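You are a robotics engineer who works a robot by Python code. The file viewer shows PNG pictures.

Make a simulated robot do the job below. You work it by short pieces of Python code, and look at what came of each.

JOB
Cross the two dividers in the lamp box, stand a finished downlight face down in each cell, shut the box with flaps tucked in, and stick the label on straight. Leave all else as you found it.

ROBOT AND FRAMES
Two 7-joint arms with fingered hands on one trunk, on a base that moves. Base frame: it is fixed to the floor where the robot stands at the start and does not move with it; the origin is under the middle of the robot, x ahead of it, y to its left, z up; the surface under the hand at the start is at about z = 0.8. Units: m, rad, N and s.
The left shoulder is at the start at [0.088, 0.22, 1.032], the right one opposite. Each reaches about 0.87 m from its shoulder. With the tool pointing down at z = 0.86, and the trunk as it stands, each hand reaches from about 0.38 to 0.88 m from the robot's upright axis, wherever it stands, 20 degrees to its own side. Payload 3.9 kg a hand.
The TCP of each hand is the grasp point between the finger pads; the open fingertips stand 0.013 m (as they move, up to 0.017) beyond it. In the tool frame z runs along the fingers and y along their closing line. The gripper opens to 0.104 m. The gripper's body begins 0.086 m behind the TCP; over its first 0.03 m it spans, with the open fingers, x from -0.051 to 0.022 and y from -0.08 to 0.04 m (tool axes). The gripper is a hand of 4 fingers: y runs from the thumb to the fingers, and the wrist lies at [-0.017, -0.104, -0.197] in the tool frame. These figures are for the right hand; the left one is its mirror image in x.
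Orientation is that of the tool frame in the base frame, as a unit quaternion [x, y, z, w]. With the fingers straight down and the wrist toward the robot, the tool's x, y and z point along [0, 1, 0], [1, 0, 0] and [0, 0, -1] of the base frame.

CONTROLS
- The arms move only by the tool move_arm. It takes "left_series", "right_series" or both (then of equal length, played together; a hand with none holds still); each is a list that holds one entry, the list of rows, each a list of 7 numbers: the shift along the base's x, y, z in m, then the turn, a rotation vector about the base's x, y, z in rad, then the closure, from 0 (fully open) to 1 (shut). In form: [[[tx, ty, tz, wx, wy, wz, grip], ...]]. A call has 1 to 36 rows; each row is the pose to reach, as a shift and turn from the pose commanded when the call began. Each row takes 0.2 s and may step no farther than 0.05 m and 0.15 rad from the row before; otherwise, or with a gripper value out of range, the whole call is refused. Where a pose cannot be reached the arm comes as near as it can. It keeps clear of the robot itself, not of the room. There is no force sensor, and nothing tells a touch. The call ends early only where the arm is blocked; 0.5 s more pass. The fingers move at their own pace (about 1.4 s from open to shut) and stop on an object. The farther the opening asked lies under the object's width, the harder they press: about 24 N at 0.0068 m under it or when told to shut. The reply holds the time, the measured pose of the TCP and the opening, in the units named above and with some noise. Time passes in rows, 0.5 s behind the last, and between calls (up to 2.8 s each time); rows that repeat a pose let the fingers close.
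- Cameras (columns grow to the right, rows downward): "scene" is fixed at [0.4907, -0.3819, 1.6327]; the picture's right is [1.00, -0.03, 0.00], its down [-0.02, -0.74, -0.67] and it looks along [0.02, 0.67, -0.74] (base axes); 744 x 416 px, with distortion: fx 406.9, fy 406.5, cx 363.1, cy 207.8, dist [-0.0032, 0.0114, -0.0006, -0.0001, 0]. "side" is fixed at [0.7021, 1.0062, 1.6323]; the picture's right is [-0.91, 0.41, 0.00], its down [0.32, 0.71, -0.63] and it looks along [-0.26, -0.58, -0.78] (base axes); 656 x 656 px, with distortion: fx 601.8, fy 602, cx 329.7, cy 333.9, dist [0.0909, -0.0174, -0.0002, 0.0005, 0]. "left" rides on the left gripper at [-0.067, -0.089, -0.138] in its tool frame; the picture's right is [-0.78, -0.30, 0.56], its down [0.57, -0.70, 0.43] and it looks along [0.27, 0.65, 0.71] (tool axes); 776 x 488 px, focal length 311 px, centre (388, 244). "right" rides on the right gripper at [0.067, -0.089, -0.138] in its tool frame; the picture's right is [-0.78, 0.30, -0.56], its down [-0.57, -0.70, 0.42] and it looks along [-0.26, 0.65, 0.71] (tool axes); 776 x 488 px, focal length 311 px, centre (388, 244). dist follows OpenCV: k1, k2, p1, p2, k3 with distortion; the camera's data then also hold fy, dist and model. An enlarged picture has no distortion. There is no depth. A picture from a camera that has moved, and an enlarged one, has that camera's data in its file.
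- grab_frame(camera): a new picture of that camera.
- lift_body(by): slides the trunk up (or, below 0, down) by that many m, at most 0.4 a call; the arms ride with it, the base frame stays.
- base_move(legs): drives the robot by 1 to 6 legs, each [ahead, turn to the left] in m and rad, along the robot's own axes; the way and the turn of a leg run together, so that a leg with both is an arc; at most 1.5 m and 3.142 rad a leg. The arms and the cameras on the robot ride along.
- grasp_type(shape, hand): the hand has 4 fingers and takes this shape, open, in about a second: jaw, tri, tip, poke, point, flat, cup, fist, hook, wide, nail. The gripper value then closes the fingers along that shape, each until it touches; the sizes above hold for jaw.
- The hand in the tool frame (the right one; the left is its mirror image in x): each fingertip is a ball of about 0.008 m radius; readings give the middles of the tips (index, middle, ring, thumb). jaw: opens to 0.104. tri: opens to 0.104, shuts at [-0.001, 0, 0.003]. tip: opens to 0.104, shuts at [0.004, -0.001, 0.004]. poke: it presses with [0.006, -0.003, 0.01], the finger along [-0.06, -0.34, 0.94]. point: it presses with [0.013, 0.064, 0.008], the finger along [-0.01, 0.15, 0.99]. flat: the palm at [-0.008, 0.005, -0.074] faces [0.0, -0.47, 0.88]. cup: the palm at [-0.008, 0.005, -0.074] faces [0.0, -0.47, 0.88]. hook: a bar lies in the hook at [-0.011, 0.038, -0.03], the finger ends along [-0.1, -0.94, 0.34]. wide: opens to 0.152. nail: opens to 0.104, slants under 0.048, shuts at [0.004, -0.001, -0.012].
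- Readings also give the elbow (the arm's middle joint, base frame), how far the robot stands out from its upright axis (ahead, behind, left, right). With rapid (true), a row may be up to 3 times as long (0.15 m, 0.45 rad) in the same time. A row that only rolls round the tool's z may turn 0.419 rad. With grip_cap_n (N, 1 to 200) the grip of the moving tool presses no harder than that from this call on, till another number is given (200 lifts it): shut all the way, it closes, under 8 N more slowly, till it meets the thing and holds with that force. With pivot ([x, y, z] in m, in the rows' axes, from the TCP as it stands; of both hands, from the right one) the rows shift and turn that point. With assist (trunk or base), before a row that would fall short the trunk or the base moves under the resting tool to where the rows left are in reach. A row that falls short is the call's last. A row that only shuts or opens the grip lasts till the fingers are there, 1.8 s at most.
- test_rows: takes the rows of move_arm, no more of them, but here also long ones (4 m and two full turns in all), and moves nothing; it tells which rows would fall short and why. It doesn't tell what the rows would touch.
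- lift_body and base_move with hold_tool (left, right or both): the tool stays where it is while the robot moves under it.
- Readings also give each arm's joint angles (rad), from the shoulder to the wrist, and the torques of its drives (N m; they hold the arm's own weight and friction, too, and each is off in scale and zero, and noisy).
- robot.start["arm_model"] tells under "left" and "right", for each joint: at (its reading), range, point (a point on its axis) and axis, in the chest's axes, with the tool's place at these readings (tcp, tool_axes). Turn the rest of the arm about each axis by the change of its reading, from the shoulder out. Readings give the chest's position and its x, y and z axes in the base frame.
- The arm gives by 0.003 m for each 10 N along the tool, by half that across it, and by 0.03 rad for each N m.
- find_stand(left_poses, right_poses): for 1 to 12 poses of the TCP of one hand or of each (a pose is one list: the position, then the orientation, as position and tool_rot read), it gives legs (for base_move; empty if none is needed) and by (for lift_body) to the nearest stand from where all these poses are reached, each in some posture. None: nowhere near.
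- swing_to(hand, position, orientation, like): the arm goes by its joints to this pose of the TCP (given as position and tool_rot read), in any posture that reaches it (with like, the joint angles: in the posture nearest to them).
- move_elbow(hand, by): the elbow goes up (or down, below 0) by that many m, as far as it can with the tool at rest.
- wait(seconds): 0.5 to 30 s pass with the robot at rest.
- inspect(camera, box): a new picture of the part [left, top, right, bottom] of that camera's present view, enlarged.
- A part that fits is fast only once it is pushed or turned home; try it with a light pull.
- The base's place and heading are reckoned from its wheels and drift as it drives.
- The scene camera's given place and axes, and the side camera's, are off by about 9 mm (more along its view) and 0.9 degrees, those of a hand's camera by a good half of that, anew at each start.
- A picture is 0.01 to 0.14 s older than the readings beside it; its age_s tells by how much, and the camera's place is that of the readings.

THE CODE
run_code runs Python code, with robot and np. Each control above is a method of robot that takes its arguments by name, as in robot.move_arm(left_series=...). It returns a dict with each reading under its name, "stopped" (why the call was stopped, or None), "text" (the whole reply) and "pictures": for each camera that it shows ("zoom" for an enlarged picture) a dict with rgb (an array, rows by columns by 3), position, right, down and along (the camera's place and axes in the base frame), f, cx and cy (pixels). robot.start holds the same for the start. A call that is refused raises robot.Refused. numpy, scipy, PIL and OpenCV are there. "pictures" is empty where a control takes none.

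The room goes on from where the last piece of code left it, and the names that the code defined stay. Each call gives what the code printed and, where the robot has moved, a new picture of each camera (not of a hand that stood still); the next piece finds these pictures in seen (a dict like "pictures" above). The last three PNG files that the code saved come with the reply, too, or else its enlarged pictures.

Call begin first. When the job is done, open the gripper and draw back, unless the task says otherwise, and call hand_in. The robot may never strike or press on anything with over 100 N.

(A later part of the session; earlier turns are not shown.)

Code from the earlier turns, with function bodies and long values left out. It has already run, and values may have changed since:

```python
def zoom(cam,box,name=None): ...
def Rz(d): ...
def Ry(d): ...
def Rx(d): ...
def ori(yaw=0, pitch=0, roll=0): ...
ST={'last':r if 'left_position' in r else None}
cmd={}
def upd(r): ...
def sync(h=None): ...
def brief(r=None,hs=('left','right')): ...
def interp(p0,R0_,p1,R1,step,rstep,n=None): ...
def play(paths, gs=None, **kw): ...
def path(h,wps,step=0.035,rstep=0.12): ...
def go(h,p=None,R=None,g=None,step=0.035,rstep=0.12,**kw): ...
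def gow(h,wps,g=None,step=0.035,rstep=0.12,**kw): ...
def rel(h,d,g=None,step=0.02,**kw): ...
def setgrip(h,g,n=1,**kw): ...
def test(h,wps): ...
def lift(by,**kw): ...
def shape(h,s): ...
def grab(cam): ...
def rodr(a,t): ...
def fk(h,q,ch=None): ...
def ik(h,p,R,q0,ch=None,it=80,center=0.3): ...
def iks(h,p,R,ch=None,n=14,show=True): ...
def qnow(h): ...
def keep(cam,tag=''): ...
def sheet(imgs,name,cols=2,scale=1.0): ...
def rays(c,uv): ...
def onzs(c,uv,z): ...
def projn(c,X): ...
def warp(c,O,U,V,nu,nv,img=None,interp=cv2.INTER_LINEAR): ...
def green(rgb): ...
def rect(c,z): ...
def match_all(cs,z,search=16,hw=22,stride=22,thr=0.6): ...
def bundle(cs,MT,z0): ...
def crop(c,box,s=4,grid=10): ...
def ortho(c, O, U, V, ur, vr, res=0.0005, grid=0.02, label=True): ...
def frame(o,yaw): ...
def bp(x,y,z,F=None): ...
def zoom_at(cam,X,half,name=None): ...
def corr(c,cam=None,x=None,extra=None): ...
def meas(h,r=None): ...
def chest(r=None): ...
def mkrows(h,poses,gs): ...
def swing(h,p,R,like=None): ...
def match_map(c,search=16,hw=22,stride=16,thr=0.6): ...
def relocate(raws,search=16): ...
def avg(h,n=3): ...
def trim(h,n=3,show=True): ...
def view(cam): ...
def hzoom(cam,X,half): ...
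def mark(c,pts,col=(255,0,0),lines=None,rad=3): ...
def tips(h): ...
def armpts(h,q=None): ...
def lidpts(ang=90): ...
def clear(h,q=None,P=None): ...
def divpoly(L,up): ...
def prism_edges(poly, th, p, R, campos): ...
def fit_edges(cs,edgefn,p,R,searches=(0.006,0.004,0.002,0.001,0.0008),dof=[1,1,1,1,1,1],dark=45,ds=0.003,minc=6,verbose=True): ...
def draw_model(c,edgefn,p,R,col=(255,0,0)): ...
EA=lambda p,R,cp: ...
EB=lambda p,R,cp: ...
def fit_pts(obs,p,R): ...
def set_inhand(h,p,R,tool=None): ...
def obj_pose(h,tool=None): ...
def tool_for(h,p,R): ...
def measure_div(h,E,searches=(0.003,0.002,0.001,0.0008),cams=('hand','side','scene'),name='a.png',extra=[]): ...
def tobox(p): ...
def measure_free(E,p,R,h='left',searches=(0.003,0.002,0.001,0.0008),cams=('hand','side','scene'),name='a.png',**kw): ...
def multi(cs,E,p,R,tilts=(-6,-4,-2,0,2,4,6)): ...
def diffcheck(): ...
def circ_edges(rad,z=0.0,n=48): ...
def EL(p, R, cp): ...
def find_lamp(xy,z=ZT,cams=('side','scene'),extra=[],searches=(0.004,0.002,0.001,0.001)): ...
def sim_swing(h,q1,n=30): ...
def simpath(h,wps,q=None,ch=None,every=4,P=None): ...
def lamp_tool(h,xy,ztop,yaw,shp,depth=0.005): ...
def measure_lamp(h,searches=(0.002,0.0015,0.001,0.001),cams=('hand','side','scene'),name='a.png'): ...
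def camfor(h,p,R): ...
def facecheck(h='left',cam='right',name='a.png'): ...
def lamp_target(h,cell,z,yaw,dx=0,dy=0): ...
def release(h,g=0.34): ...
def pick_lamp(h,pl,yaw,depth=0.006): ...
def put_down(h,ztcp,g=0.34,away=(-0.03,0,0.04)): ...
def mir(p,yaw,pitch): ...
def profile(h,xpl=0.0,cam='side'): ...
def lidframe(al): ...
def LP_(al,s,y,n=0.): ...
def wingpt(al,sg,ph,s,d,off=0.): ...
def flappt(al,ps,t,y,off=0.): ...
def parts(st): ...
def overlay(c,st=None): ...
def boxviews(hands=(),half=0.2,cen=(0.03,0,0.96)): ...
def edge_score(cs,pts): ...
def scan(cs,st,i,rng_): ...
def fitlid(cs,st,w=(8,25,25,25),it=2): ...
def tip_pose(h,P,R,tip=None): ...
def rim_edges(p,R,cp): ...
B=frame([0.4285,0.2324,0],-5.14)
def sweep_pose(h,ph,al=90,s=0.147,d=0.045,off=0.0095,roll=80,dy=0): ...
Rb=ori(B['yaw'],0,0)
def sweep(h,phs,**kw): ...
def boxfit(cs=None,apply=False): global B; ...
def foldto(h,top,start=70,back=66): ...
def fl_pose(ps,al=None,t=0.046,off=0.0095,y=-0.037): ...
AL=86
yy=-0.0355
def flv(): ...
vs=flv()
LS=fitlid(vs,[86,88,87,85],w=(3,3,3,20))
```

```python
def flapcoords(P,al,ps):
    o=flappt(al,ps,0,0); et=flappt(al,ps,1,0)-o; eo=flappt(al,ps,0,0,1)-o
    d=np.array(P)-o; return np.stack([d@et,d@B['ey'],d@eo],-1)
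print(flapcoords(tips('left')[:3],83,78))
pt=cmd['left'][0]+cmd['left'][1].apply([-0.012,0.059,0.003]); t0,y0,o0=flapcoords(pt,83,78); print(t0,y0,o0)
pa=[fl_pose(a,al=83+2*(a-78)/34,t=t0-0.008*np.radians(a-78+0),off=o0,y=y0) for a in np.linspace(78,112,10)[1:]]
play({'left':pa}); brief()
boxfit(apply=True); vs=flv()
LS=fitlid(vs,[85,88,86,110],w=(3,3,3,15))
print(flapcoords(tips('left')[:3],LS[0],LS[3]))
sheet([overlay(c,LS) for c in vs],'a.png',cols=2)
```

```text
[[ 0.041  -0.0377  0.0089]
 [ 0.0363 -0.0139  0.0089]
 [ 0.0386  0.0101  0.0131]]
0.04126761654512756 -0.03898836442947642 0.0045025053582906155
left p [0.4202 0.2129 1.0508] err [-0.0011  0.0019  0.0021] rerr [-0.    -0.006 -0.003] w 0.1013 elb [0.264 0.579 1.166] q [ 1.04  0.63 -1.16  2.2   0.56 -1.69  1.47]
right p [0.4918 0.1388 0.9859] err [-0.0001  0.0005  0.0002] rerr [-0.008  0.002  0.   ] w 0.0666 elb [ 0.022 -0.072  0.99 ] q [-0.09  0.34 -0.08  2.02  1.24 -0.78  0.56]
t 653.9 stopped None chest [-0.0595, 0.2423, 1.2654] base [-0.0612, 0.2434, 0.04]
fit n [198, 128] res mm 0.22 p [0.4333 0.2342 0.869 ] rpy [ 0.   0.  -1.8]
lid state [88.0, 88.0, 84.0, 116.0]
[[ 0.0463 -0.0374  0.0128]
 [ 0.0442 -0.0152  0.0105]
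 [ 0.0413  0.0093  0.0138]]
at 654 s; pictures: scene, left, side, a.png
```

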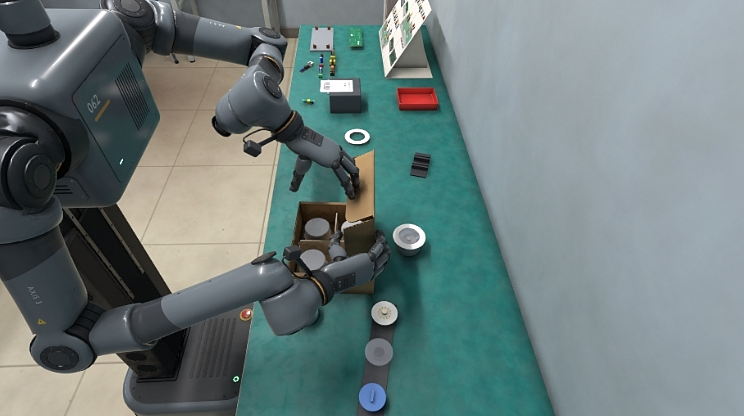

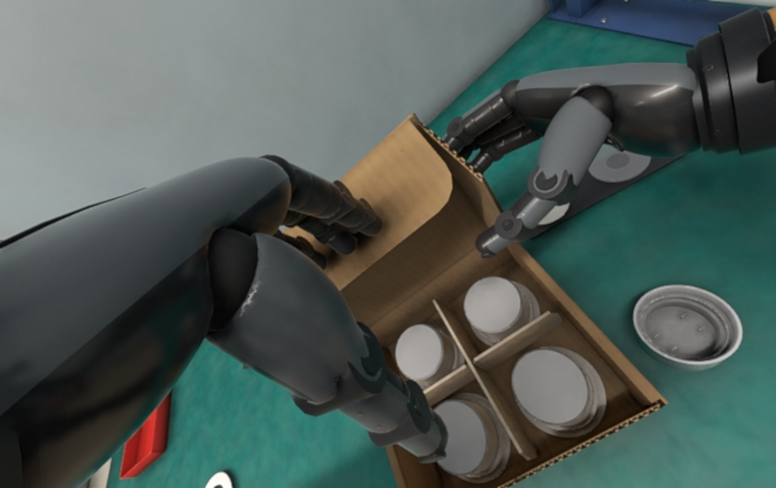

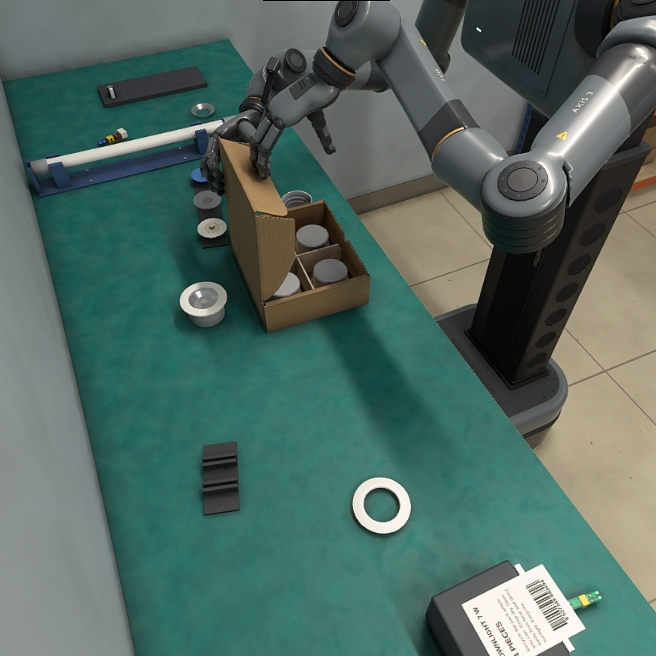

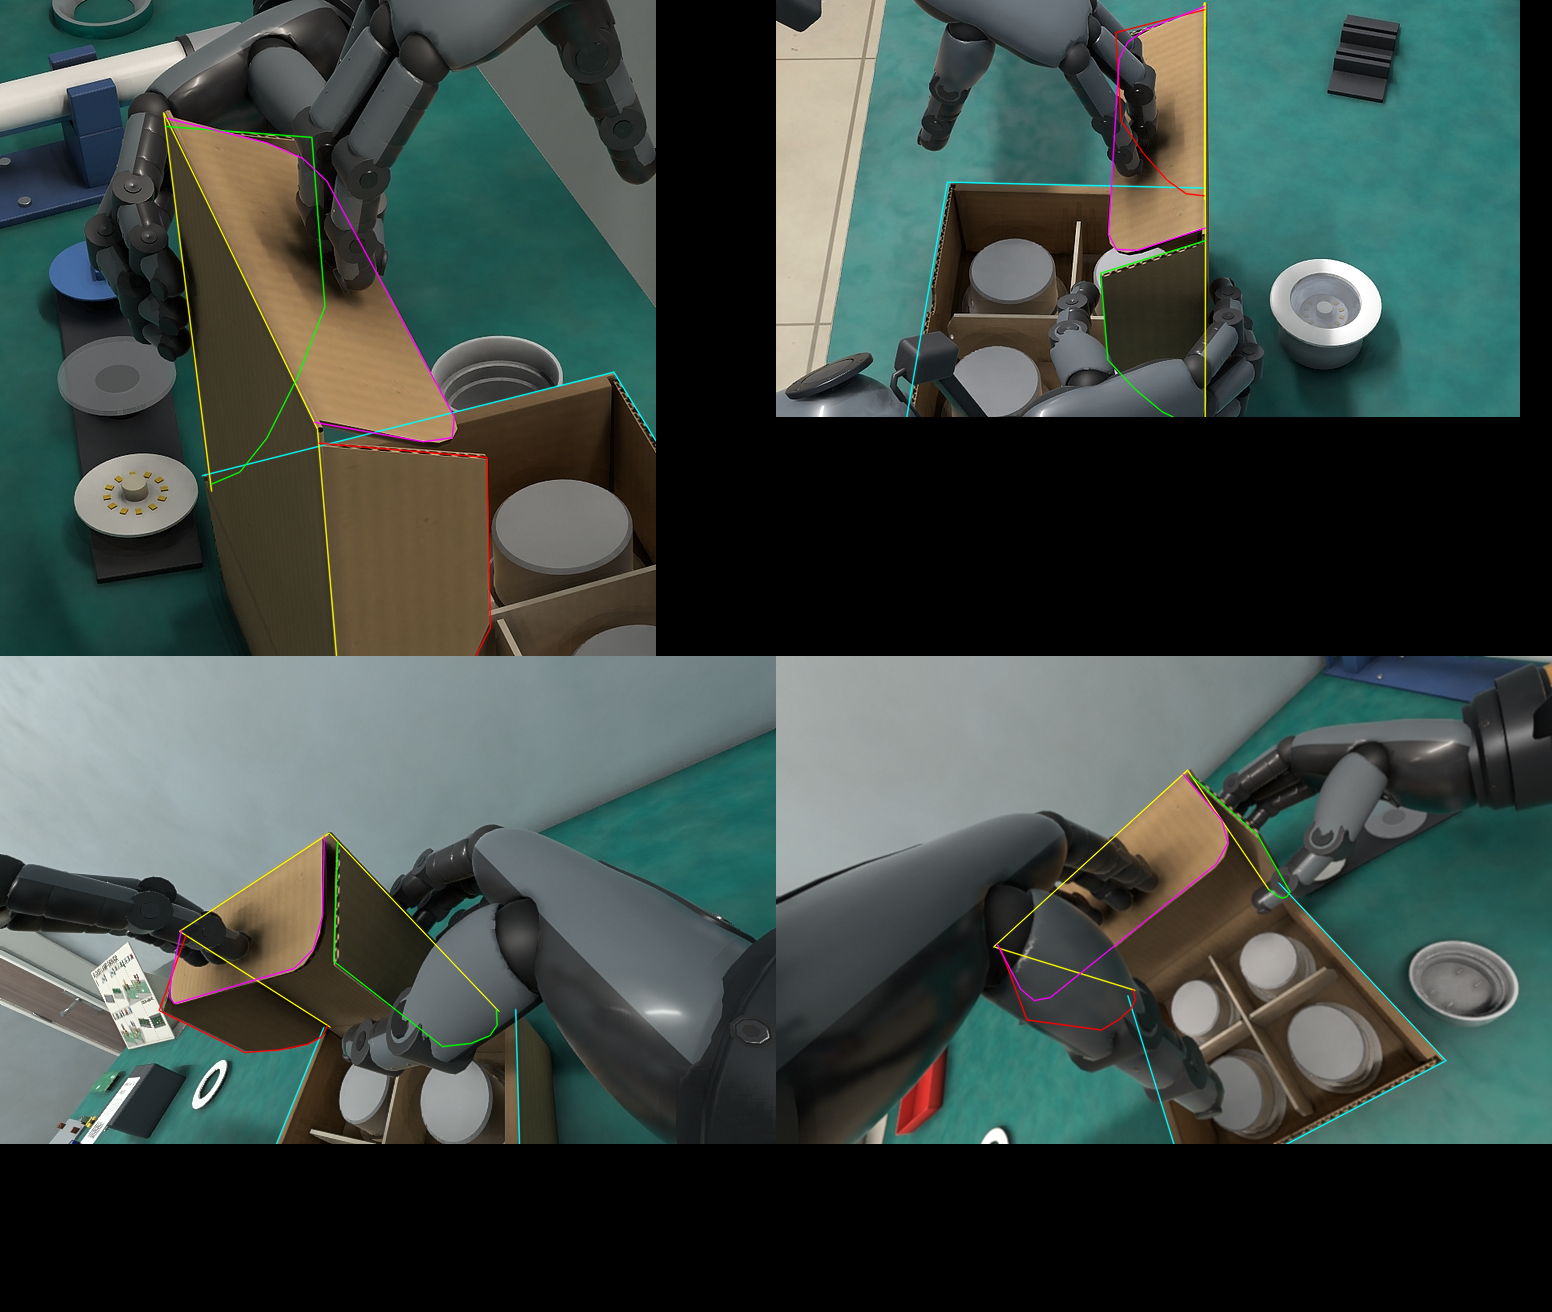

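```python
pt=cmd['left'][0]+cmd['left'][1].apply([-0.012,0.059,0.003]); t0,y0,o0=flapcoords(pt,88,116); print(t0,y0,o0)
pa=[fl_pose(a,al=88,t=t0,off=o0+ (116-a)/60*0.004,y=y0) for a in np.linspace(116,60,10)[1:]]
play({'left':pa}); rel('left',[0,0,0.02],step=0.01); brief()
boxfit(apply=True); vs=flv()
LS=fitlid(vs,[88,88,85,75],w=(3,3,3,25))
sheet([overlay(c,LS) for c in vs],'a.png',cols=2)
```

```text
0.045851388786939805 -0.03901502777517806 0.009461193084626892
left p [0.4313 0.2107 1.1142] err [-0.0006  0.0001 -0.0009] rerr [ 0.     0.006 -0.   ] w 0.1013 elb [0.28  0.567 1.193] q [ 1.13  0.61 -1.03  2.18  0.72 -1.77  1.42]
right p [0.4934 0.1394 0.9878] err [0.0015 0.0011 0.0021] rerr [-0.007  0.004  0.003] w 0.0666 elb [ 0.022 -0.074  0.992] q [-0.09  0.34 -0.08  2.02  1.24 -0.78  0.55]
t 657.0 stopped None chest [-0.059, 0.2424, 1.2668] base [-0.0612, 0.2434, 0.04]
fit n [210, 116] res mm 0.23 p [0.4335 0.2342 0.869 ] rpy [ 0.    0.   -1.83]
lid state [87.5, 90.0, 82.0, 76.0]
at 657 s; pictures: scene, left, side, a.png
```

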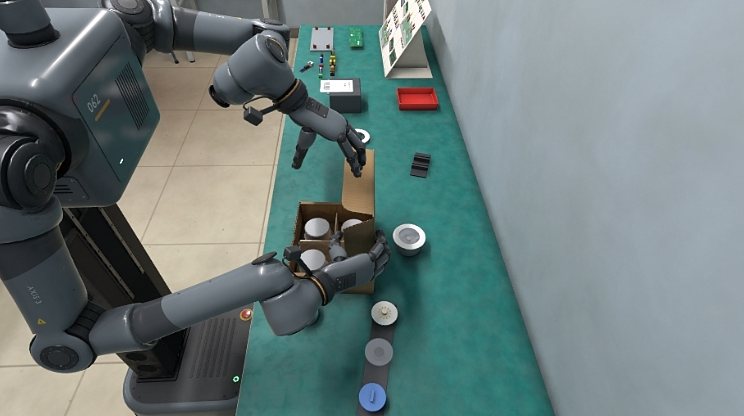

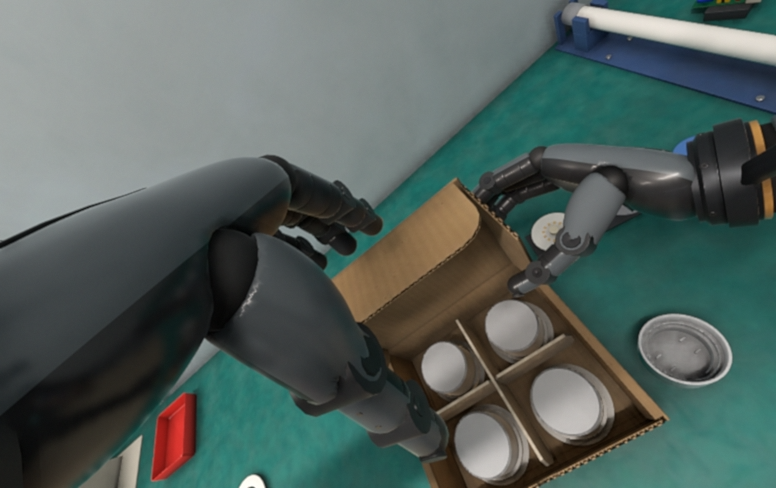

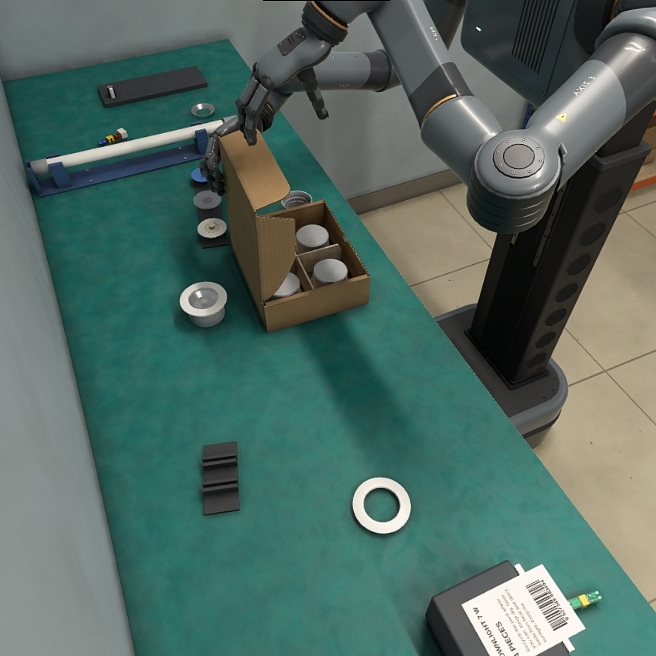

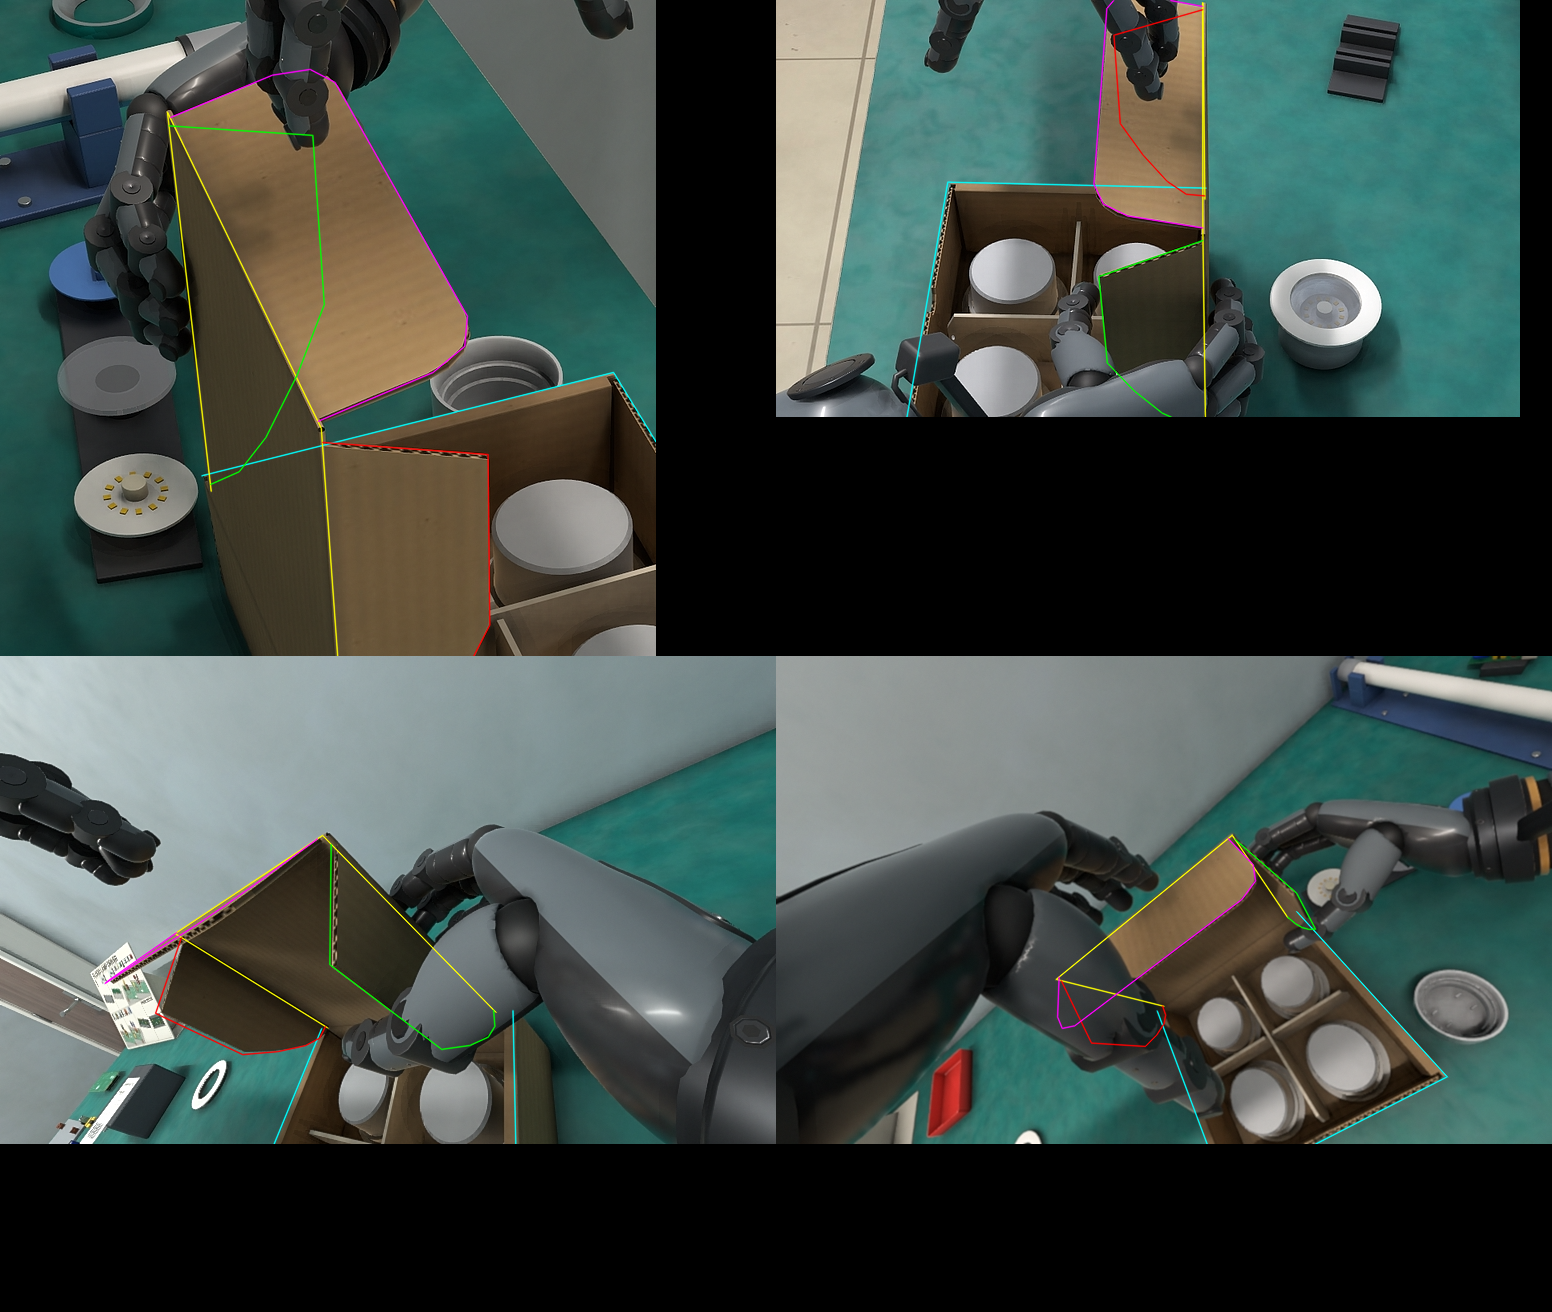

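```python
rel('right',B['ex']*0.003,step=0.003)
rel('right',B['ey']*0.012+np.array([0,0,0.018]),step=0.008)
print(tobox(tips('right')))
Rb=ori(B['yaw'],0,0)
vs=flv(); LS=fitlid(vs,LS,w=(4,3,3,5))
AL=LS[0]
go('left',*fl_pose(76,t=0.05,off=0.016,y=-0.05),step=0.01); trim('left')
def flap_press(top,start=76):
    pa=[fl_pose(a,t=0.05-0.004*np.radians(a-76),off=0.0085,y=-0.05) for a in list(np.arange(start,top,5))+[top]]
    play({'left':pa}); brief()
flap_press(125)
boxfit(apply=True); vs=flv()
LS=fitlid(vs,[AL,88,83,125],w=(3,3,3,15))
print(flapcoords(tips('left')[:3],LS[0],LS[3]))
sheet([overlay(c,LS) for c in vs],'a.png',cols=2)
```

```text
[[ 0.1061 -0.0771  1.0116]
 [ 0.1054 -0.0821  0.9906]
 [ 0.106  -0.0916  0.9711]
 [ 0.0246 -0.0765  1.0026]]
lid state [89.5, 88.0, 83.0, 77.0]
trim left [ 0.9 -0.2 -0.7]
left p [0.427  0.199  1.0456] err [-0.0003  0.0026  0.0037] rerr [-0.001 -0.004  0.   ] w 0.1006 elb [0.276 0.559 1.167] q [ 1.07  0.57 -1.2   2.13  0.56 -1.71  1.53]
right p [0.4957 0.1499 1.0034] err [ 0.0005 -0.0004 -0.0003] rerr [-0.006  0.004 -0.   ] w 0.0666 elb [ 0.032 -0.068  0.991] q [-0.07  0.33 -0.1   2.05  1.17 -0.79  0.63]
t 664.6 stopped None chest [-0.0599, 0.2426, 1.2663] base [-0.0612, 0.2434, 0.04]
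fit n [204, 139] res mm 0.25 p [0.4334 0.2342 0.869 ] rpy [ 0.    0.   -1.89]
lid state [89.5, 88.0, 84.0, 123.0]
[[ 0.0453 -0.0474  0.011 ]
 [ 0.0455 -0.0239  0.0098]
 [ 0.0427 -0.0006  0.0131]]
at 665 s; pictures: scene, right, left, side, a.png
```

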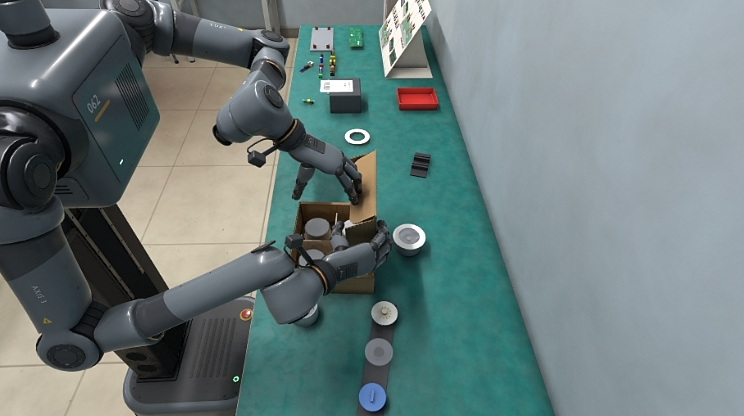

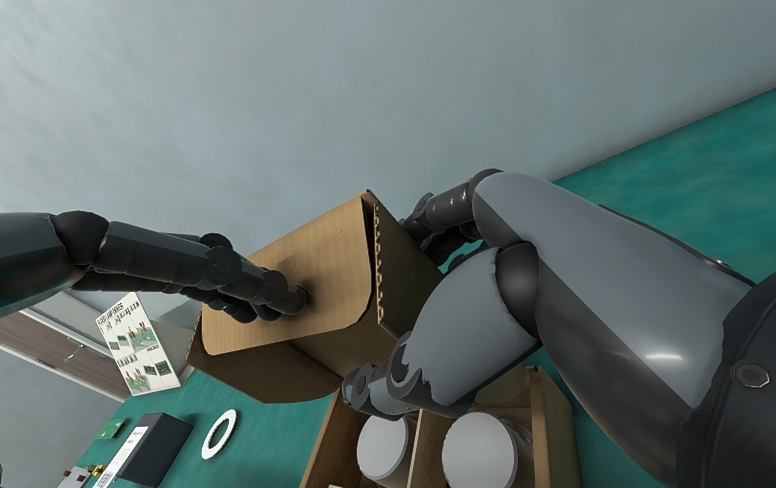

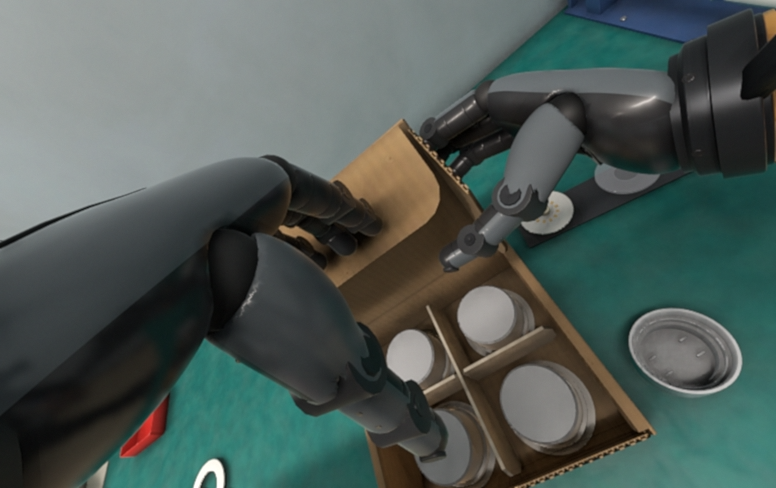

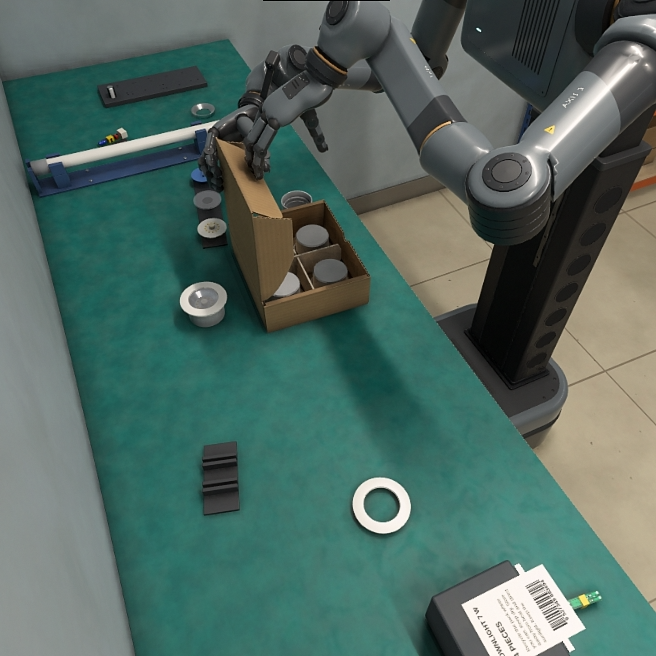

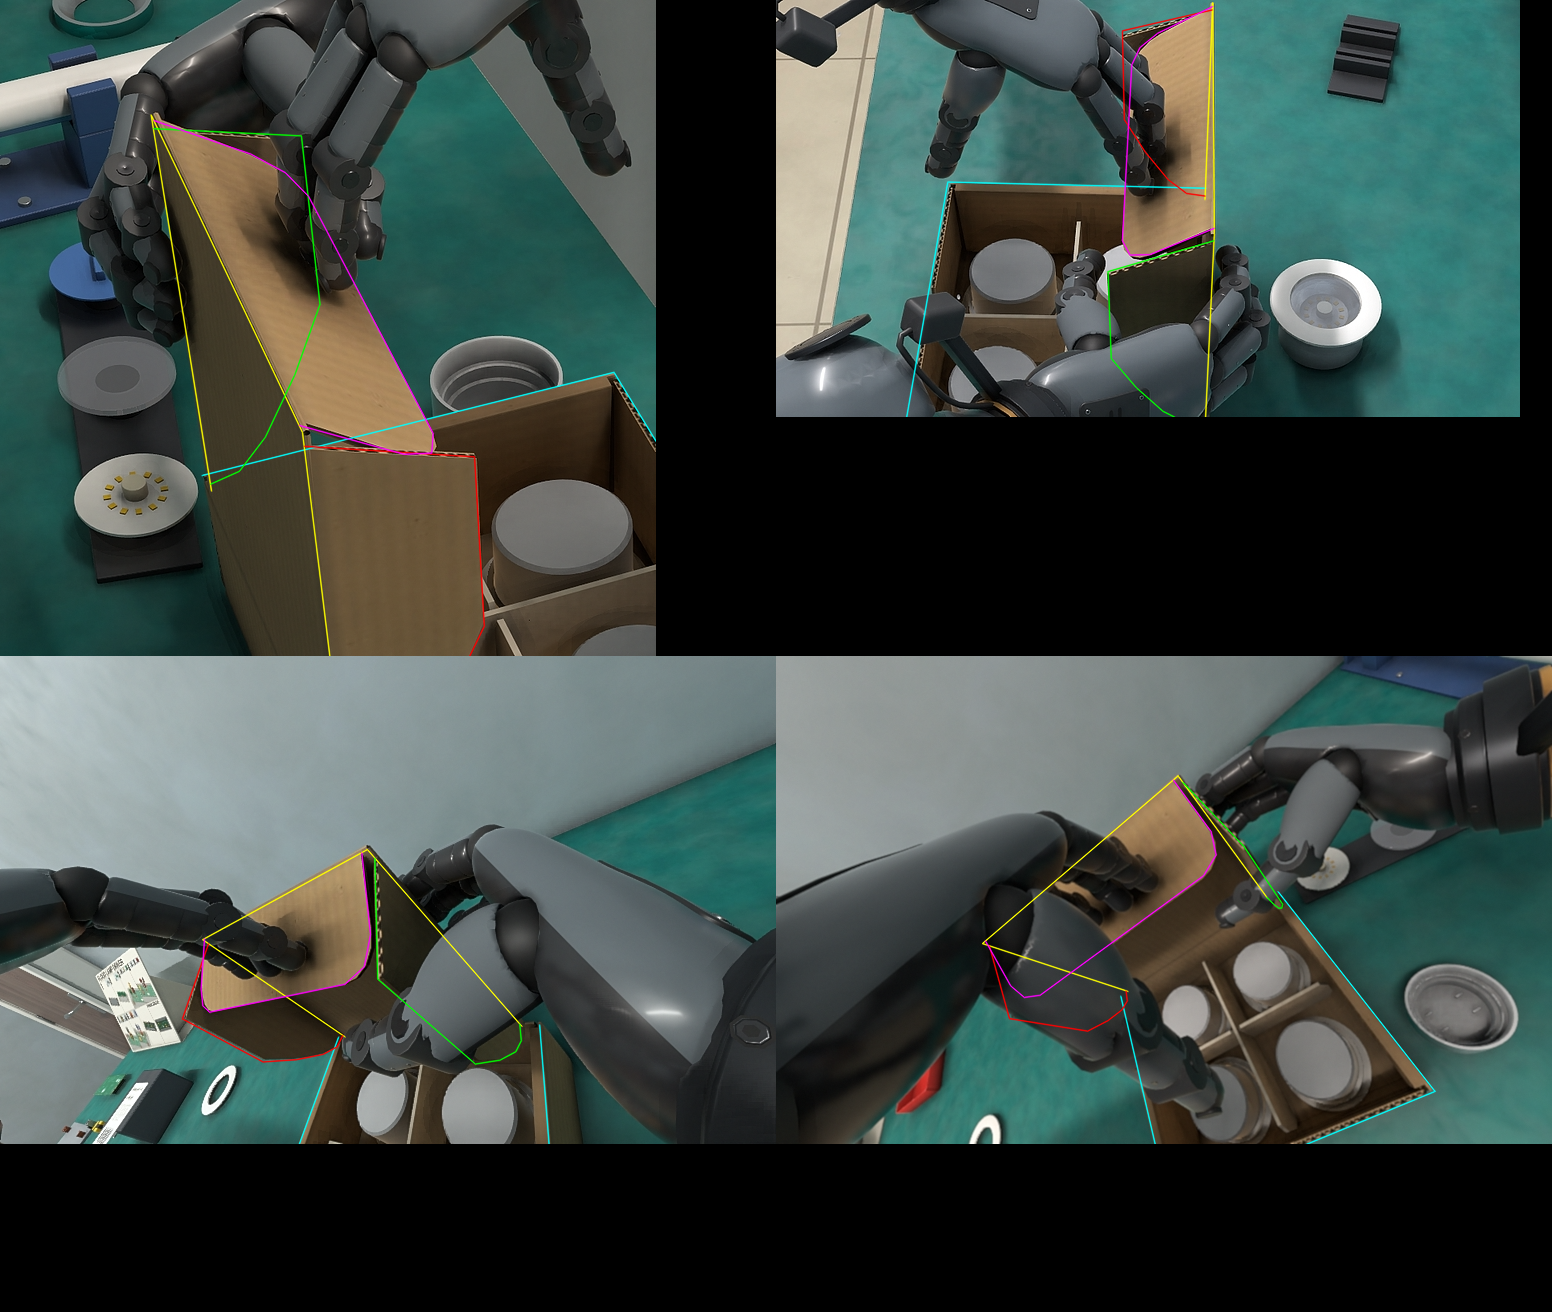

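```python
flap_press(143,start=128)
vs=flv(); s1=fitlid(vs,[AL,88,83,140],w=(3,3,3,12)); im1=[overlay(c,s1) for c in vs]
def flap_release(top):
    play({'left':[fl_pose(a,t=0.05-0.004*np.radians(a-76),off=0.0085+(top-a)/60*0.004,y=-0.05) for a in np.linspace(top,85,10)[1:]]})
    rel('left',[0,0,0.02],step=0.01)
flap_release(143)
boxfit(apply=True); vs=flv()
LS=fitlid(vs,[AL,88,83,100],w=(3,3,3,15))
sheet([im1[0],im1[2],overlay(vs[0],LS),overlay(vs[2],LS)],'a.png',cols=2)
```

```text
left p [0.434  0.1982 1.0354] err [-0.0022  0.0022  0.0048] rerr [-0.    -0.008  0.   ] w 0.1006 elb [0.272 0.56  1.166] q [ 1.06  0.57 -1.21  2.1   0.54 -1.67  1.52]
right p [0.4961 0.1499 1.0036] err [ 0.0009 -0.0004 -0.0001] rerr [-0.006  0.002  0.   ] w 0.0678 elb [ 0.032 -0.068  0.991] q [-0.07  0.33 -0.1   2.05  1.17 -0.79  0.63]
t 665.9 stopped None chest [-0.06, 0.2426, 1.2663] base [-0.0611, 0.2434, 0.04]
lid state [90.5, 89.0, 83.0, 137.0]
fit n [219, 123] res mm 0.23 p [0.4335 0.2342 0.869 ] rpy [ 0.    0.   -1.89]
lid state [89.5, 89.0, 84.0, 94.0]
at 669 s; pictures: scene, left, side, a.png
```

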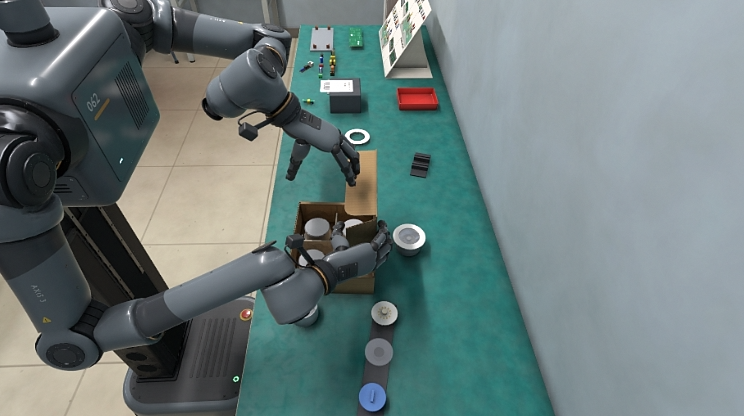

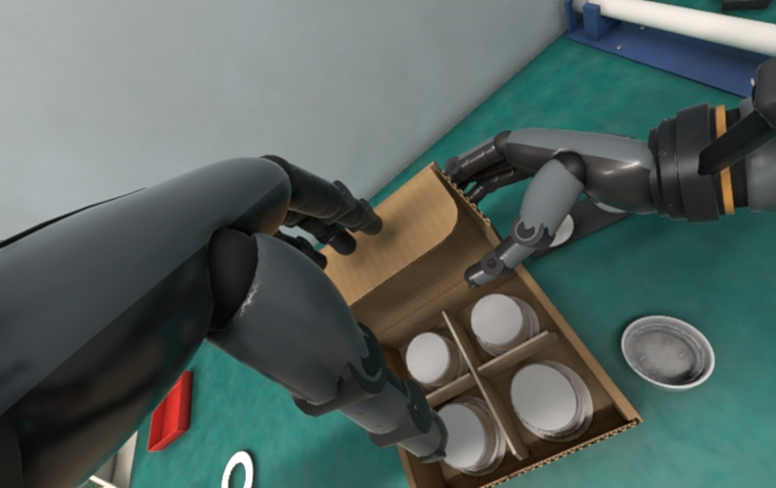

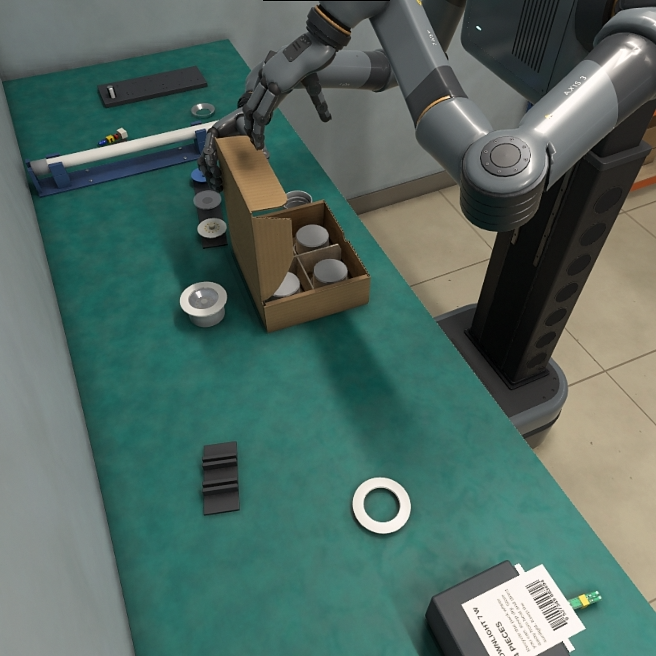

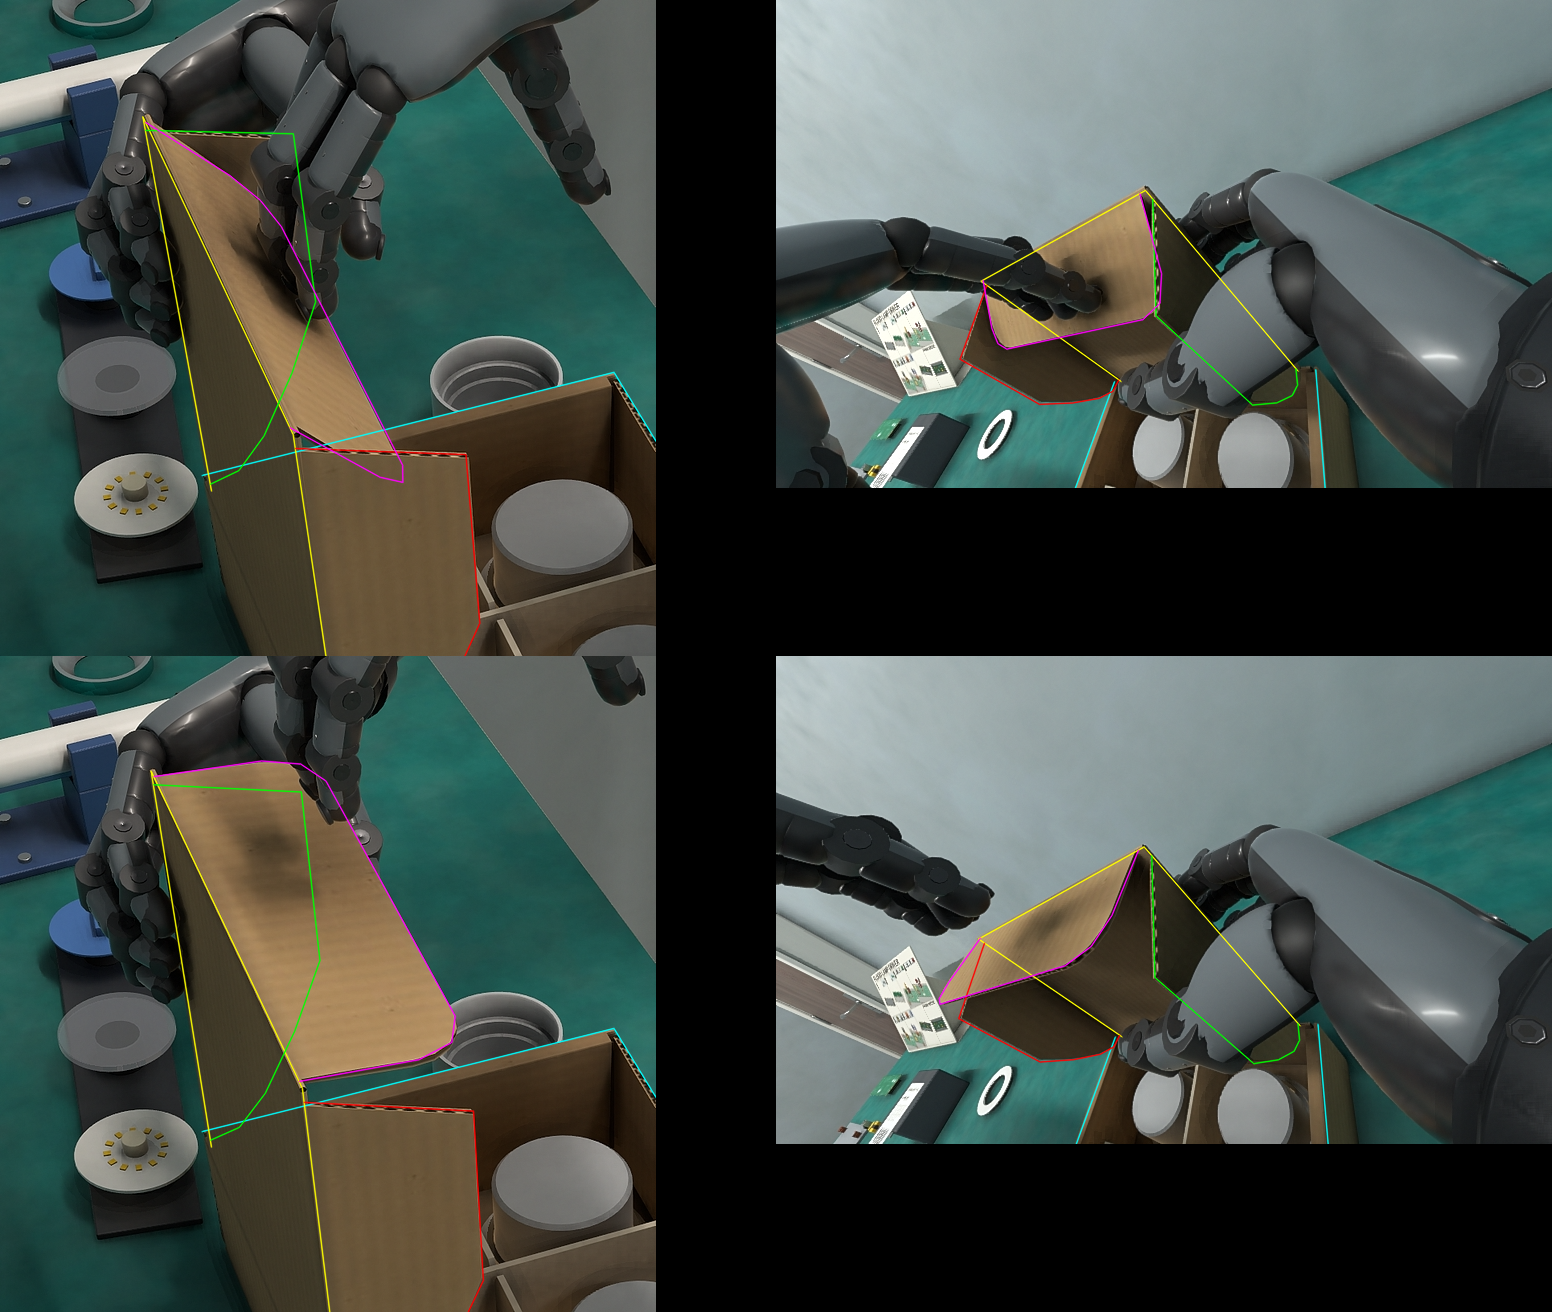

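```python
AL=89.5
def fpin(ps,dl,t=0.025,y=0.0,al=None,back=0.):
    al=al or AL; R=ori(B['yaw'],ps+(90-al)-dl,0)
    return flappt(al,ps,t+back,y)-R.apply([0,0,0.0035]),R
p1,R1=fpin(94,14,back=0.08)
wps=[(cmd['left'][0]+np.array([-0.02,0.02,0.04]),ori(B['yaw'],20,0)),(p1+[0,0,0.06],ori(B['yaw'],60,0)),(p1,R1)]
simpath('left',wps+[fpin(94,14),fpin(60,20),fpin(20,20)],every=3)
```

```text
[0.415 0.203 1.112] e 0.000 mg 0.21 [ 1.18  0.63 -1.16  2.26  0.59 -1.8   1.59] [0.294 0.233 0.241 0.244 0.173 0.218]
[0.405 0.219 1.134] e 0.000 mg 0.09 [ 1.26  0.74 -1.41  2.42  0.21 -1.81  1.76] [0.321 0.259 0.267 0.284 0.211 0.253]
[0.415 0.229 1.12 ] e 0.000 mg 0.19 [ 1.11  0.71 -1.6   2.32 -0.4  -1.8   1.75] [0.314 0.259 0.266 0.281 0.209 0.248]
[0.422 0.235 1.091] e 0.000 mg 0.36 [ 0.8   0.66 -1.58  2.05 -1.03 -1.65  1.78] [0.335 0.271 0.268 0.263 0.206 0.24 ]
[0.449 0.234 1.053] e 0.000 mg 0.50 [ 0.61  0.57 -1.44  1.71 -1.41 -1.51  1.97] [0.355 0.282 0.22  0.215 0.176 0.203]
[0.503 0.232 1.06 ] e 0.000 mg 0.71 [ 0.57  0.53 -1.26  1.68 -1.32 -1.29  1.92] [0.355 0.27  0.178 0.173 0.125 0.155]
[0.505 0.232 1.069] e 0.000 mg 0.61 [ 0.48  0.48 -1.1   1.9  -0.92 -1.2   1.5 ] [0.367 0.283 0.197 0.192 0.12  0.16 ]
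[0.509 0.232 1.076] e 0.000 mg 0.52 [ 0.51  0.34 -0.94  2.   -0.46 -1.36  1.11] [0.34  0.262 0.187 0.173 0.101 0.144]
[0.516 0.231 1.082] e 0.000 mg 0.38 [ 0.65  0.21 -0.77  1.93 -0.07 -1.63  0.91] [0.291 0.222 0.163 0.154 0.082 0.124]
[0.521 0.231 1.086] e 0.000 mg 0.22 [ 0.79  0.18 -0.67  1.81  0.19 -1.79  0.87] [0.26  0.187 0.153 0.146 0.074 0.116]
worst clear 0.074 margin 0.08948014062468479
at 669 s; pictures: none, as the robot has not moved
```

```python
wps=[(np.array([0.47,0.22,1.14]),ori(B['yaw'],5,0)),(np.array([0.48,0.23,1.14]),ori(B['yaw'],65,0)),(p1+[0,0,0.07],ori(B['yaw'],80,0)),(p1,R1)]
simpath('left',wps,every=5)
rel('left',[0,0,0.03]); setgrip('left',0.6,grip_cap_n=12)
gow('left',wps); trim('left')
setgrip('left',0.97)
brief()
a=profile('left'); b=profile('left',cam='scene')
sheet([a,b],'a.png')
vs=flv(); LS=fitlid(vs,LS,w=(3,3,3,5))
sheet([overlay(c,LS) for c in vs],'b.png',cols=2,scale=0.8)
```

```text
[0.446 0.208 1.119] e 0.000 mg 0.26 [ 1.2   0.63 -1.09  2.15  0.71 -1.74  1.5 ] [0.297 0.226 0.227 0.221 0.149 0.193]
[0.474 0.224 1.14 ] e 0.000 mg 0.25 [ 1.25  0.78 -1.4   2.26  0.13 -1.63  1.7 ] [0.331 0.25  0.231 0.226 0.156 0.194]
[0.48 0.23 1.14] e 0.000 mg 0.43 [ 0.97  0.69 -1.5   2.05 -0.79 -1.58  1.77] [0.319 0.24  0.213 0.208 0.15  0.183]
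[0.422 0.235 1.075] e 0.000 mg 0.51 [ 0.55  0.59 -1.41  1.83 -1.45 -1.49  1.88] [0.372 0.301 0.246 0.241 0.203 0.229]
[0.422 0.235 1.051] e 0.000 mg 0.54 [ 0.49  0.56 -1.39  1.76 -1.52 -1.47  1.94] [0.381 0.31  0.246 0.241 0.203 0.229]
worst clear 0.149 margin 0.25455635738005444
trim left [-1.3  3.3  0.7]
left p [0.4238 0.2337 1.0527] err [ 0.0016 -0.0008  0.0014] rerr [ 0.001 -0.001  0.002] w 0.0037 elb [0.211 0.586 1.09 ] q [ 0.77  0.58 -1.66  1.77 -1.29 -1.71  1.97]
right p [0.4965 0.1496 1.0032] err [ 0.0013 -0.0007 -0.0005] rerr [-0.004  0.002  0.   ] w 0.0672 elb [ 0.031 -0.072  0.992] q [-0.07  0.33 -0.1   2.04  1.17 -0.79  0.63]
t 679.8 stopped None chest [-0.0588, 0.2422, 1.2674] base [-0.0612, 0.2434, 0.04]
lid state [89.5, 90.0, 84.0, 94.0]
at 681 s; pictures: scene, left, side, a.png, b.png
```

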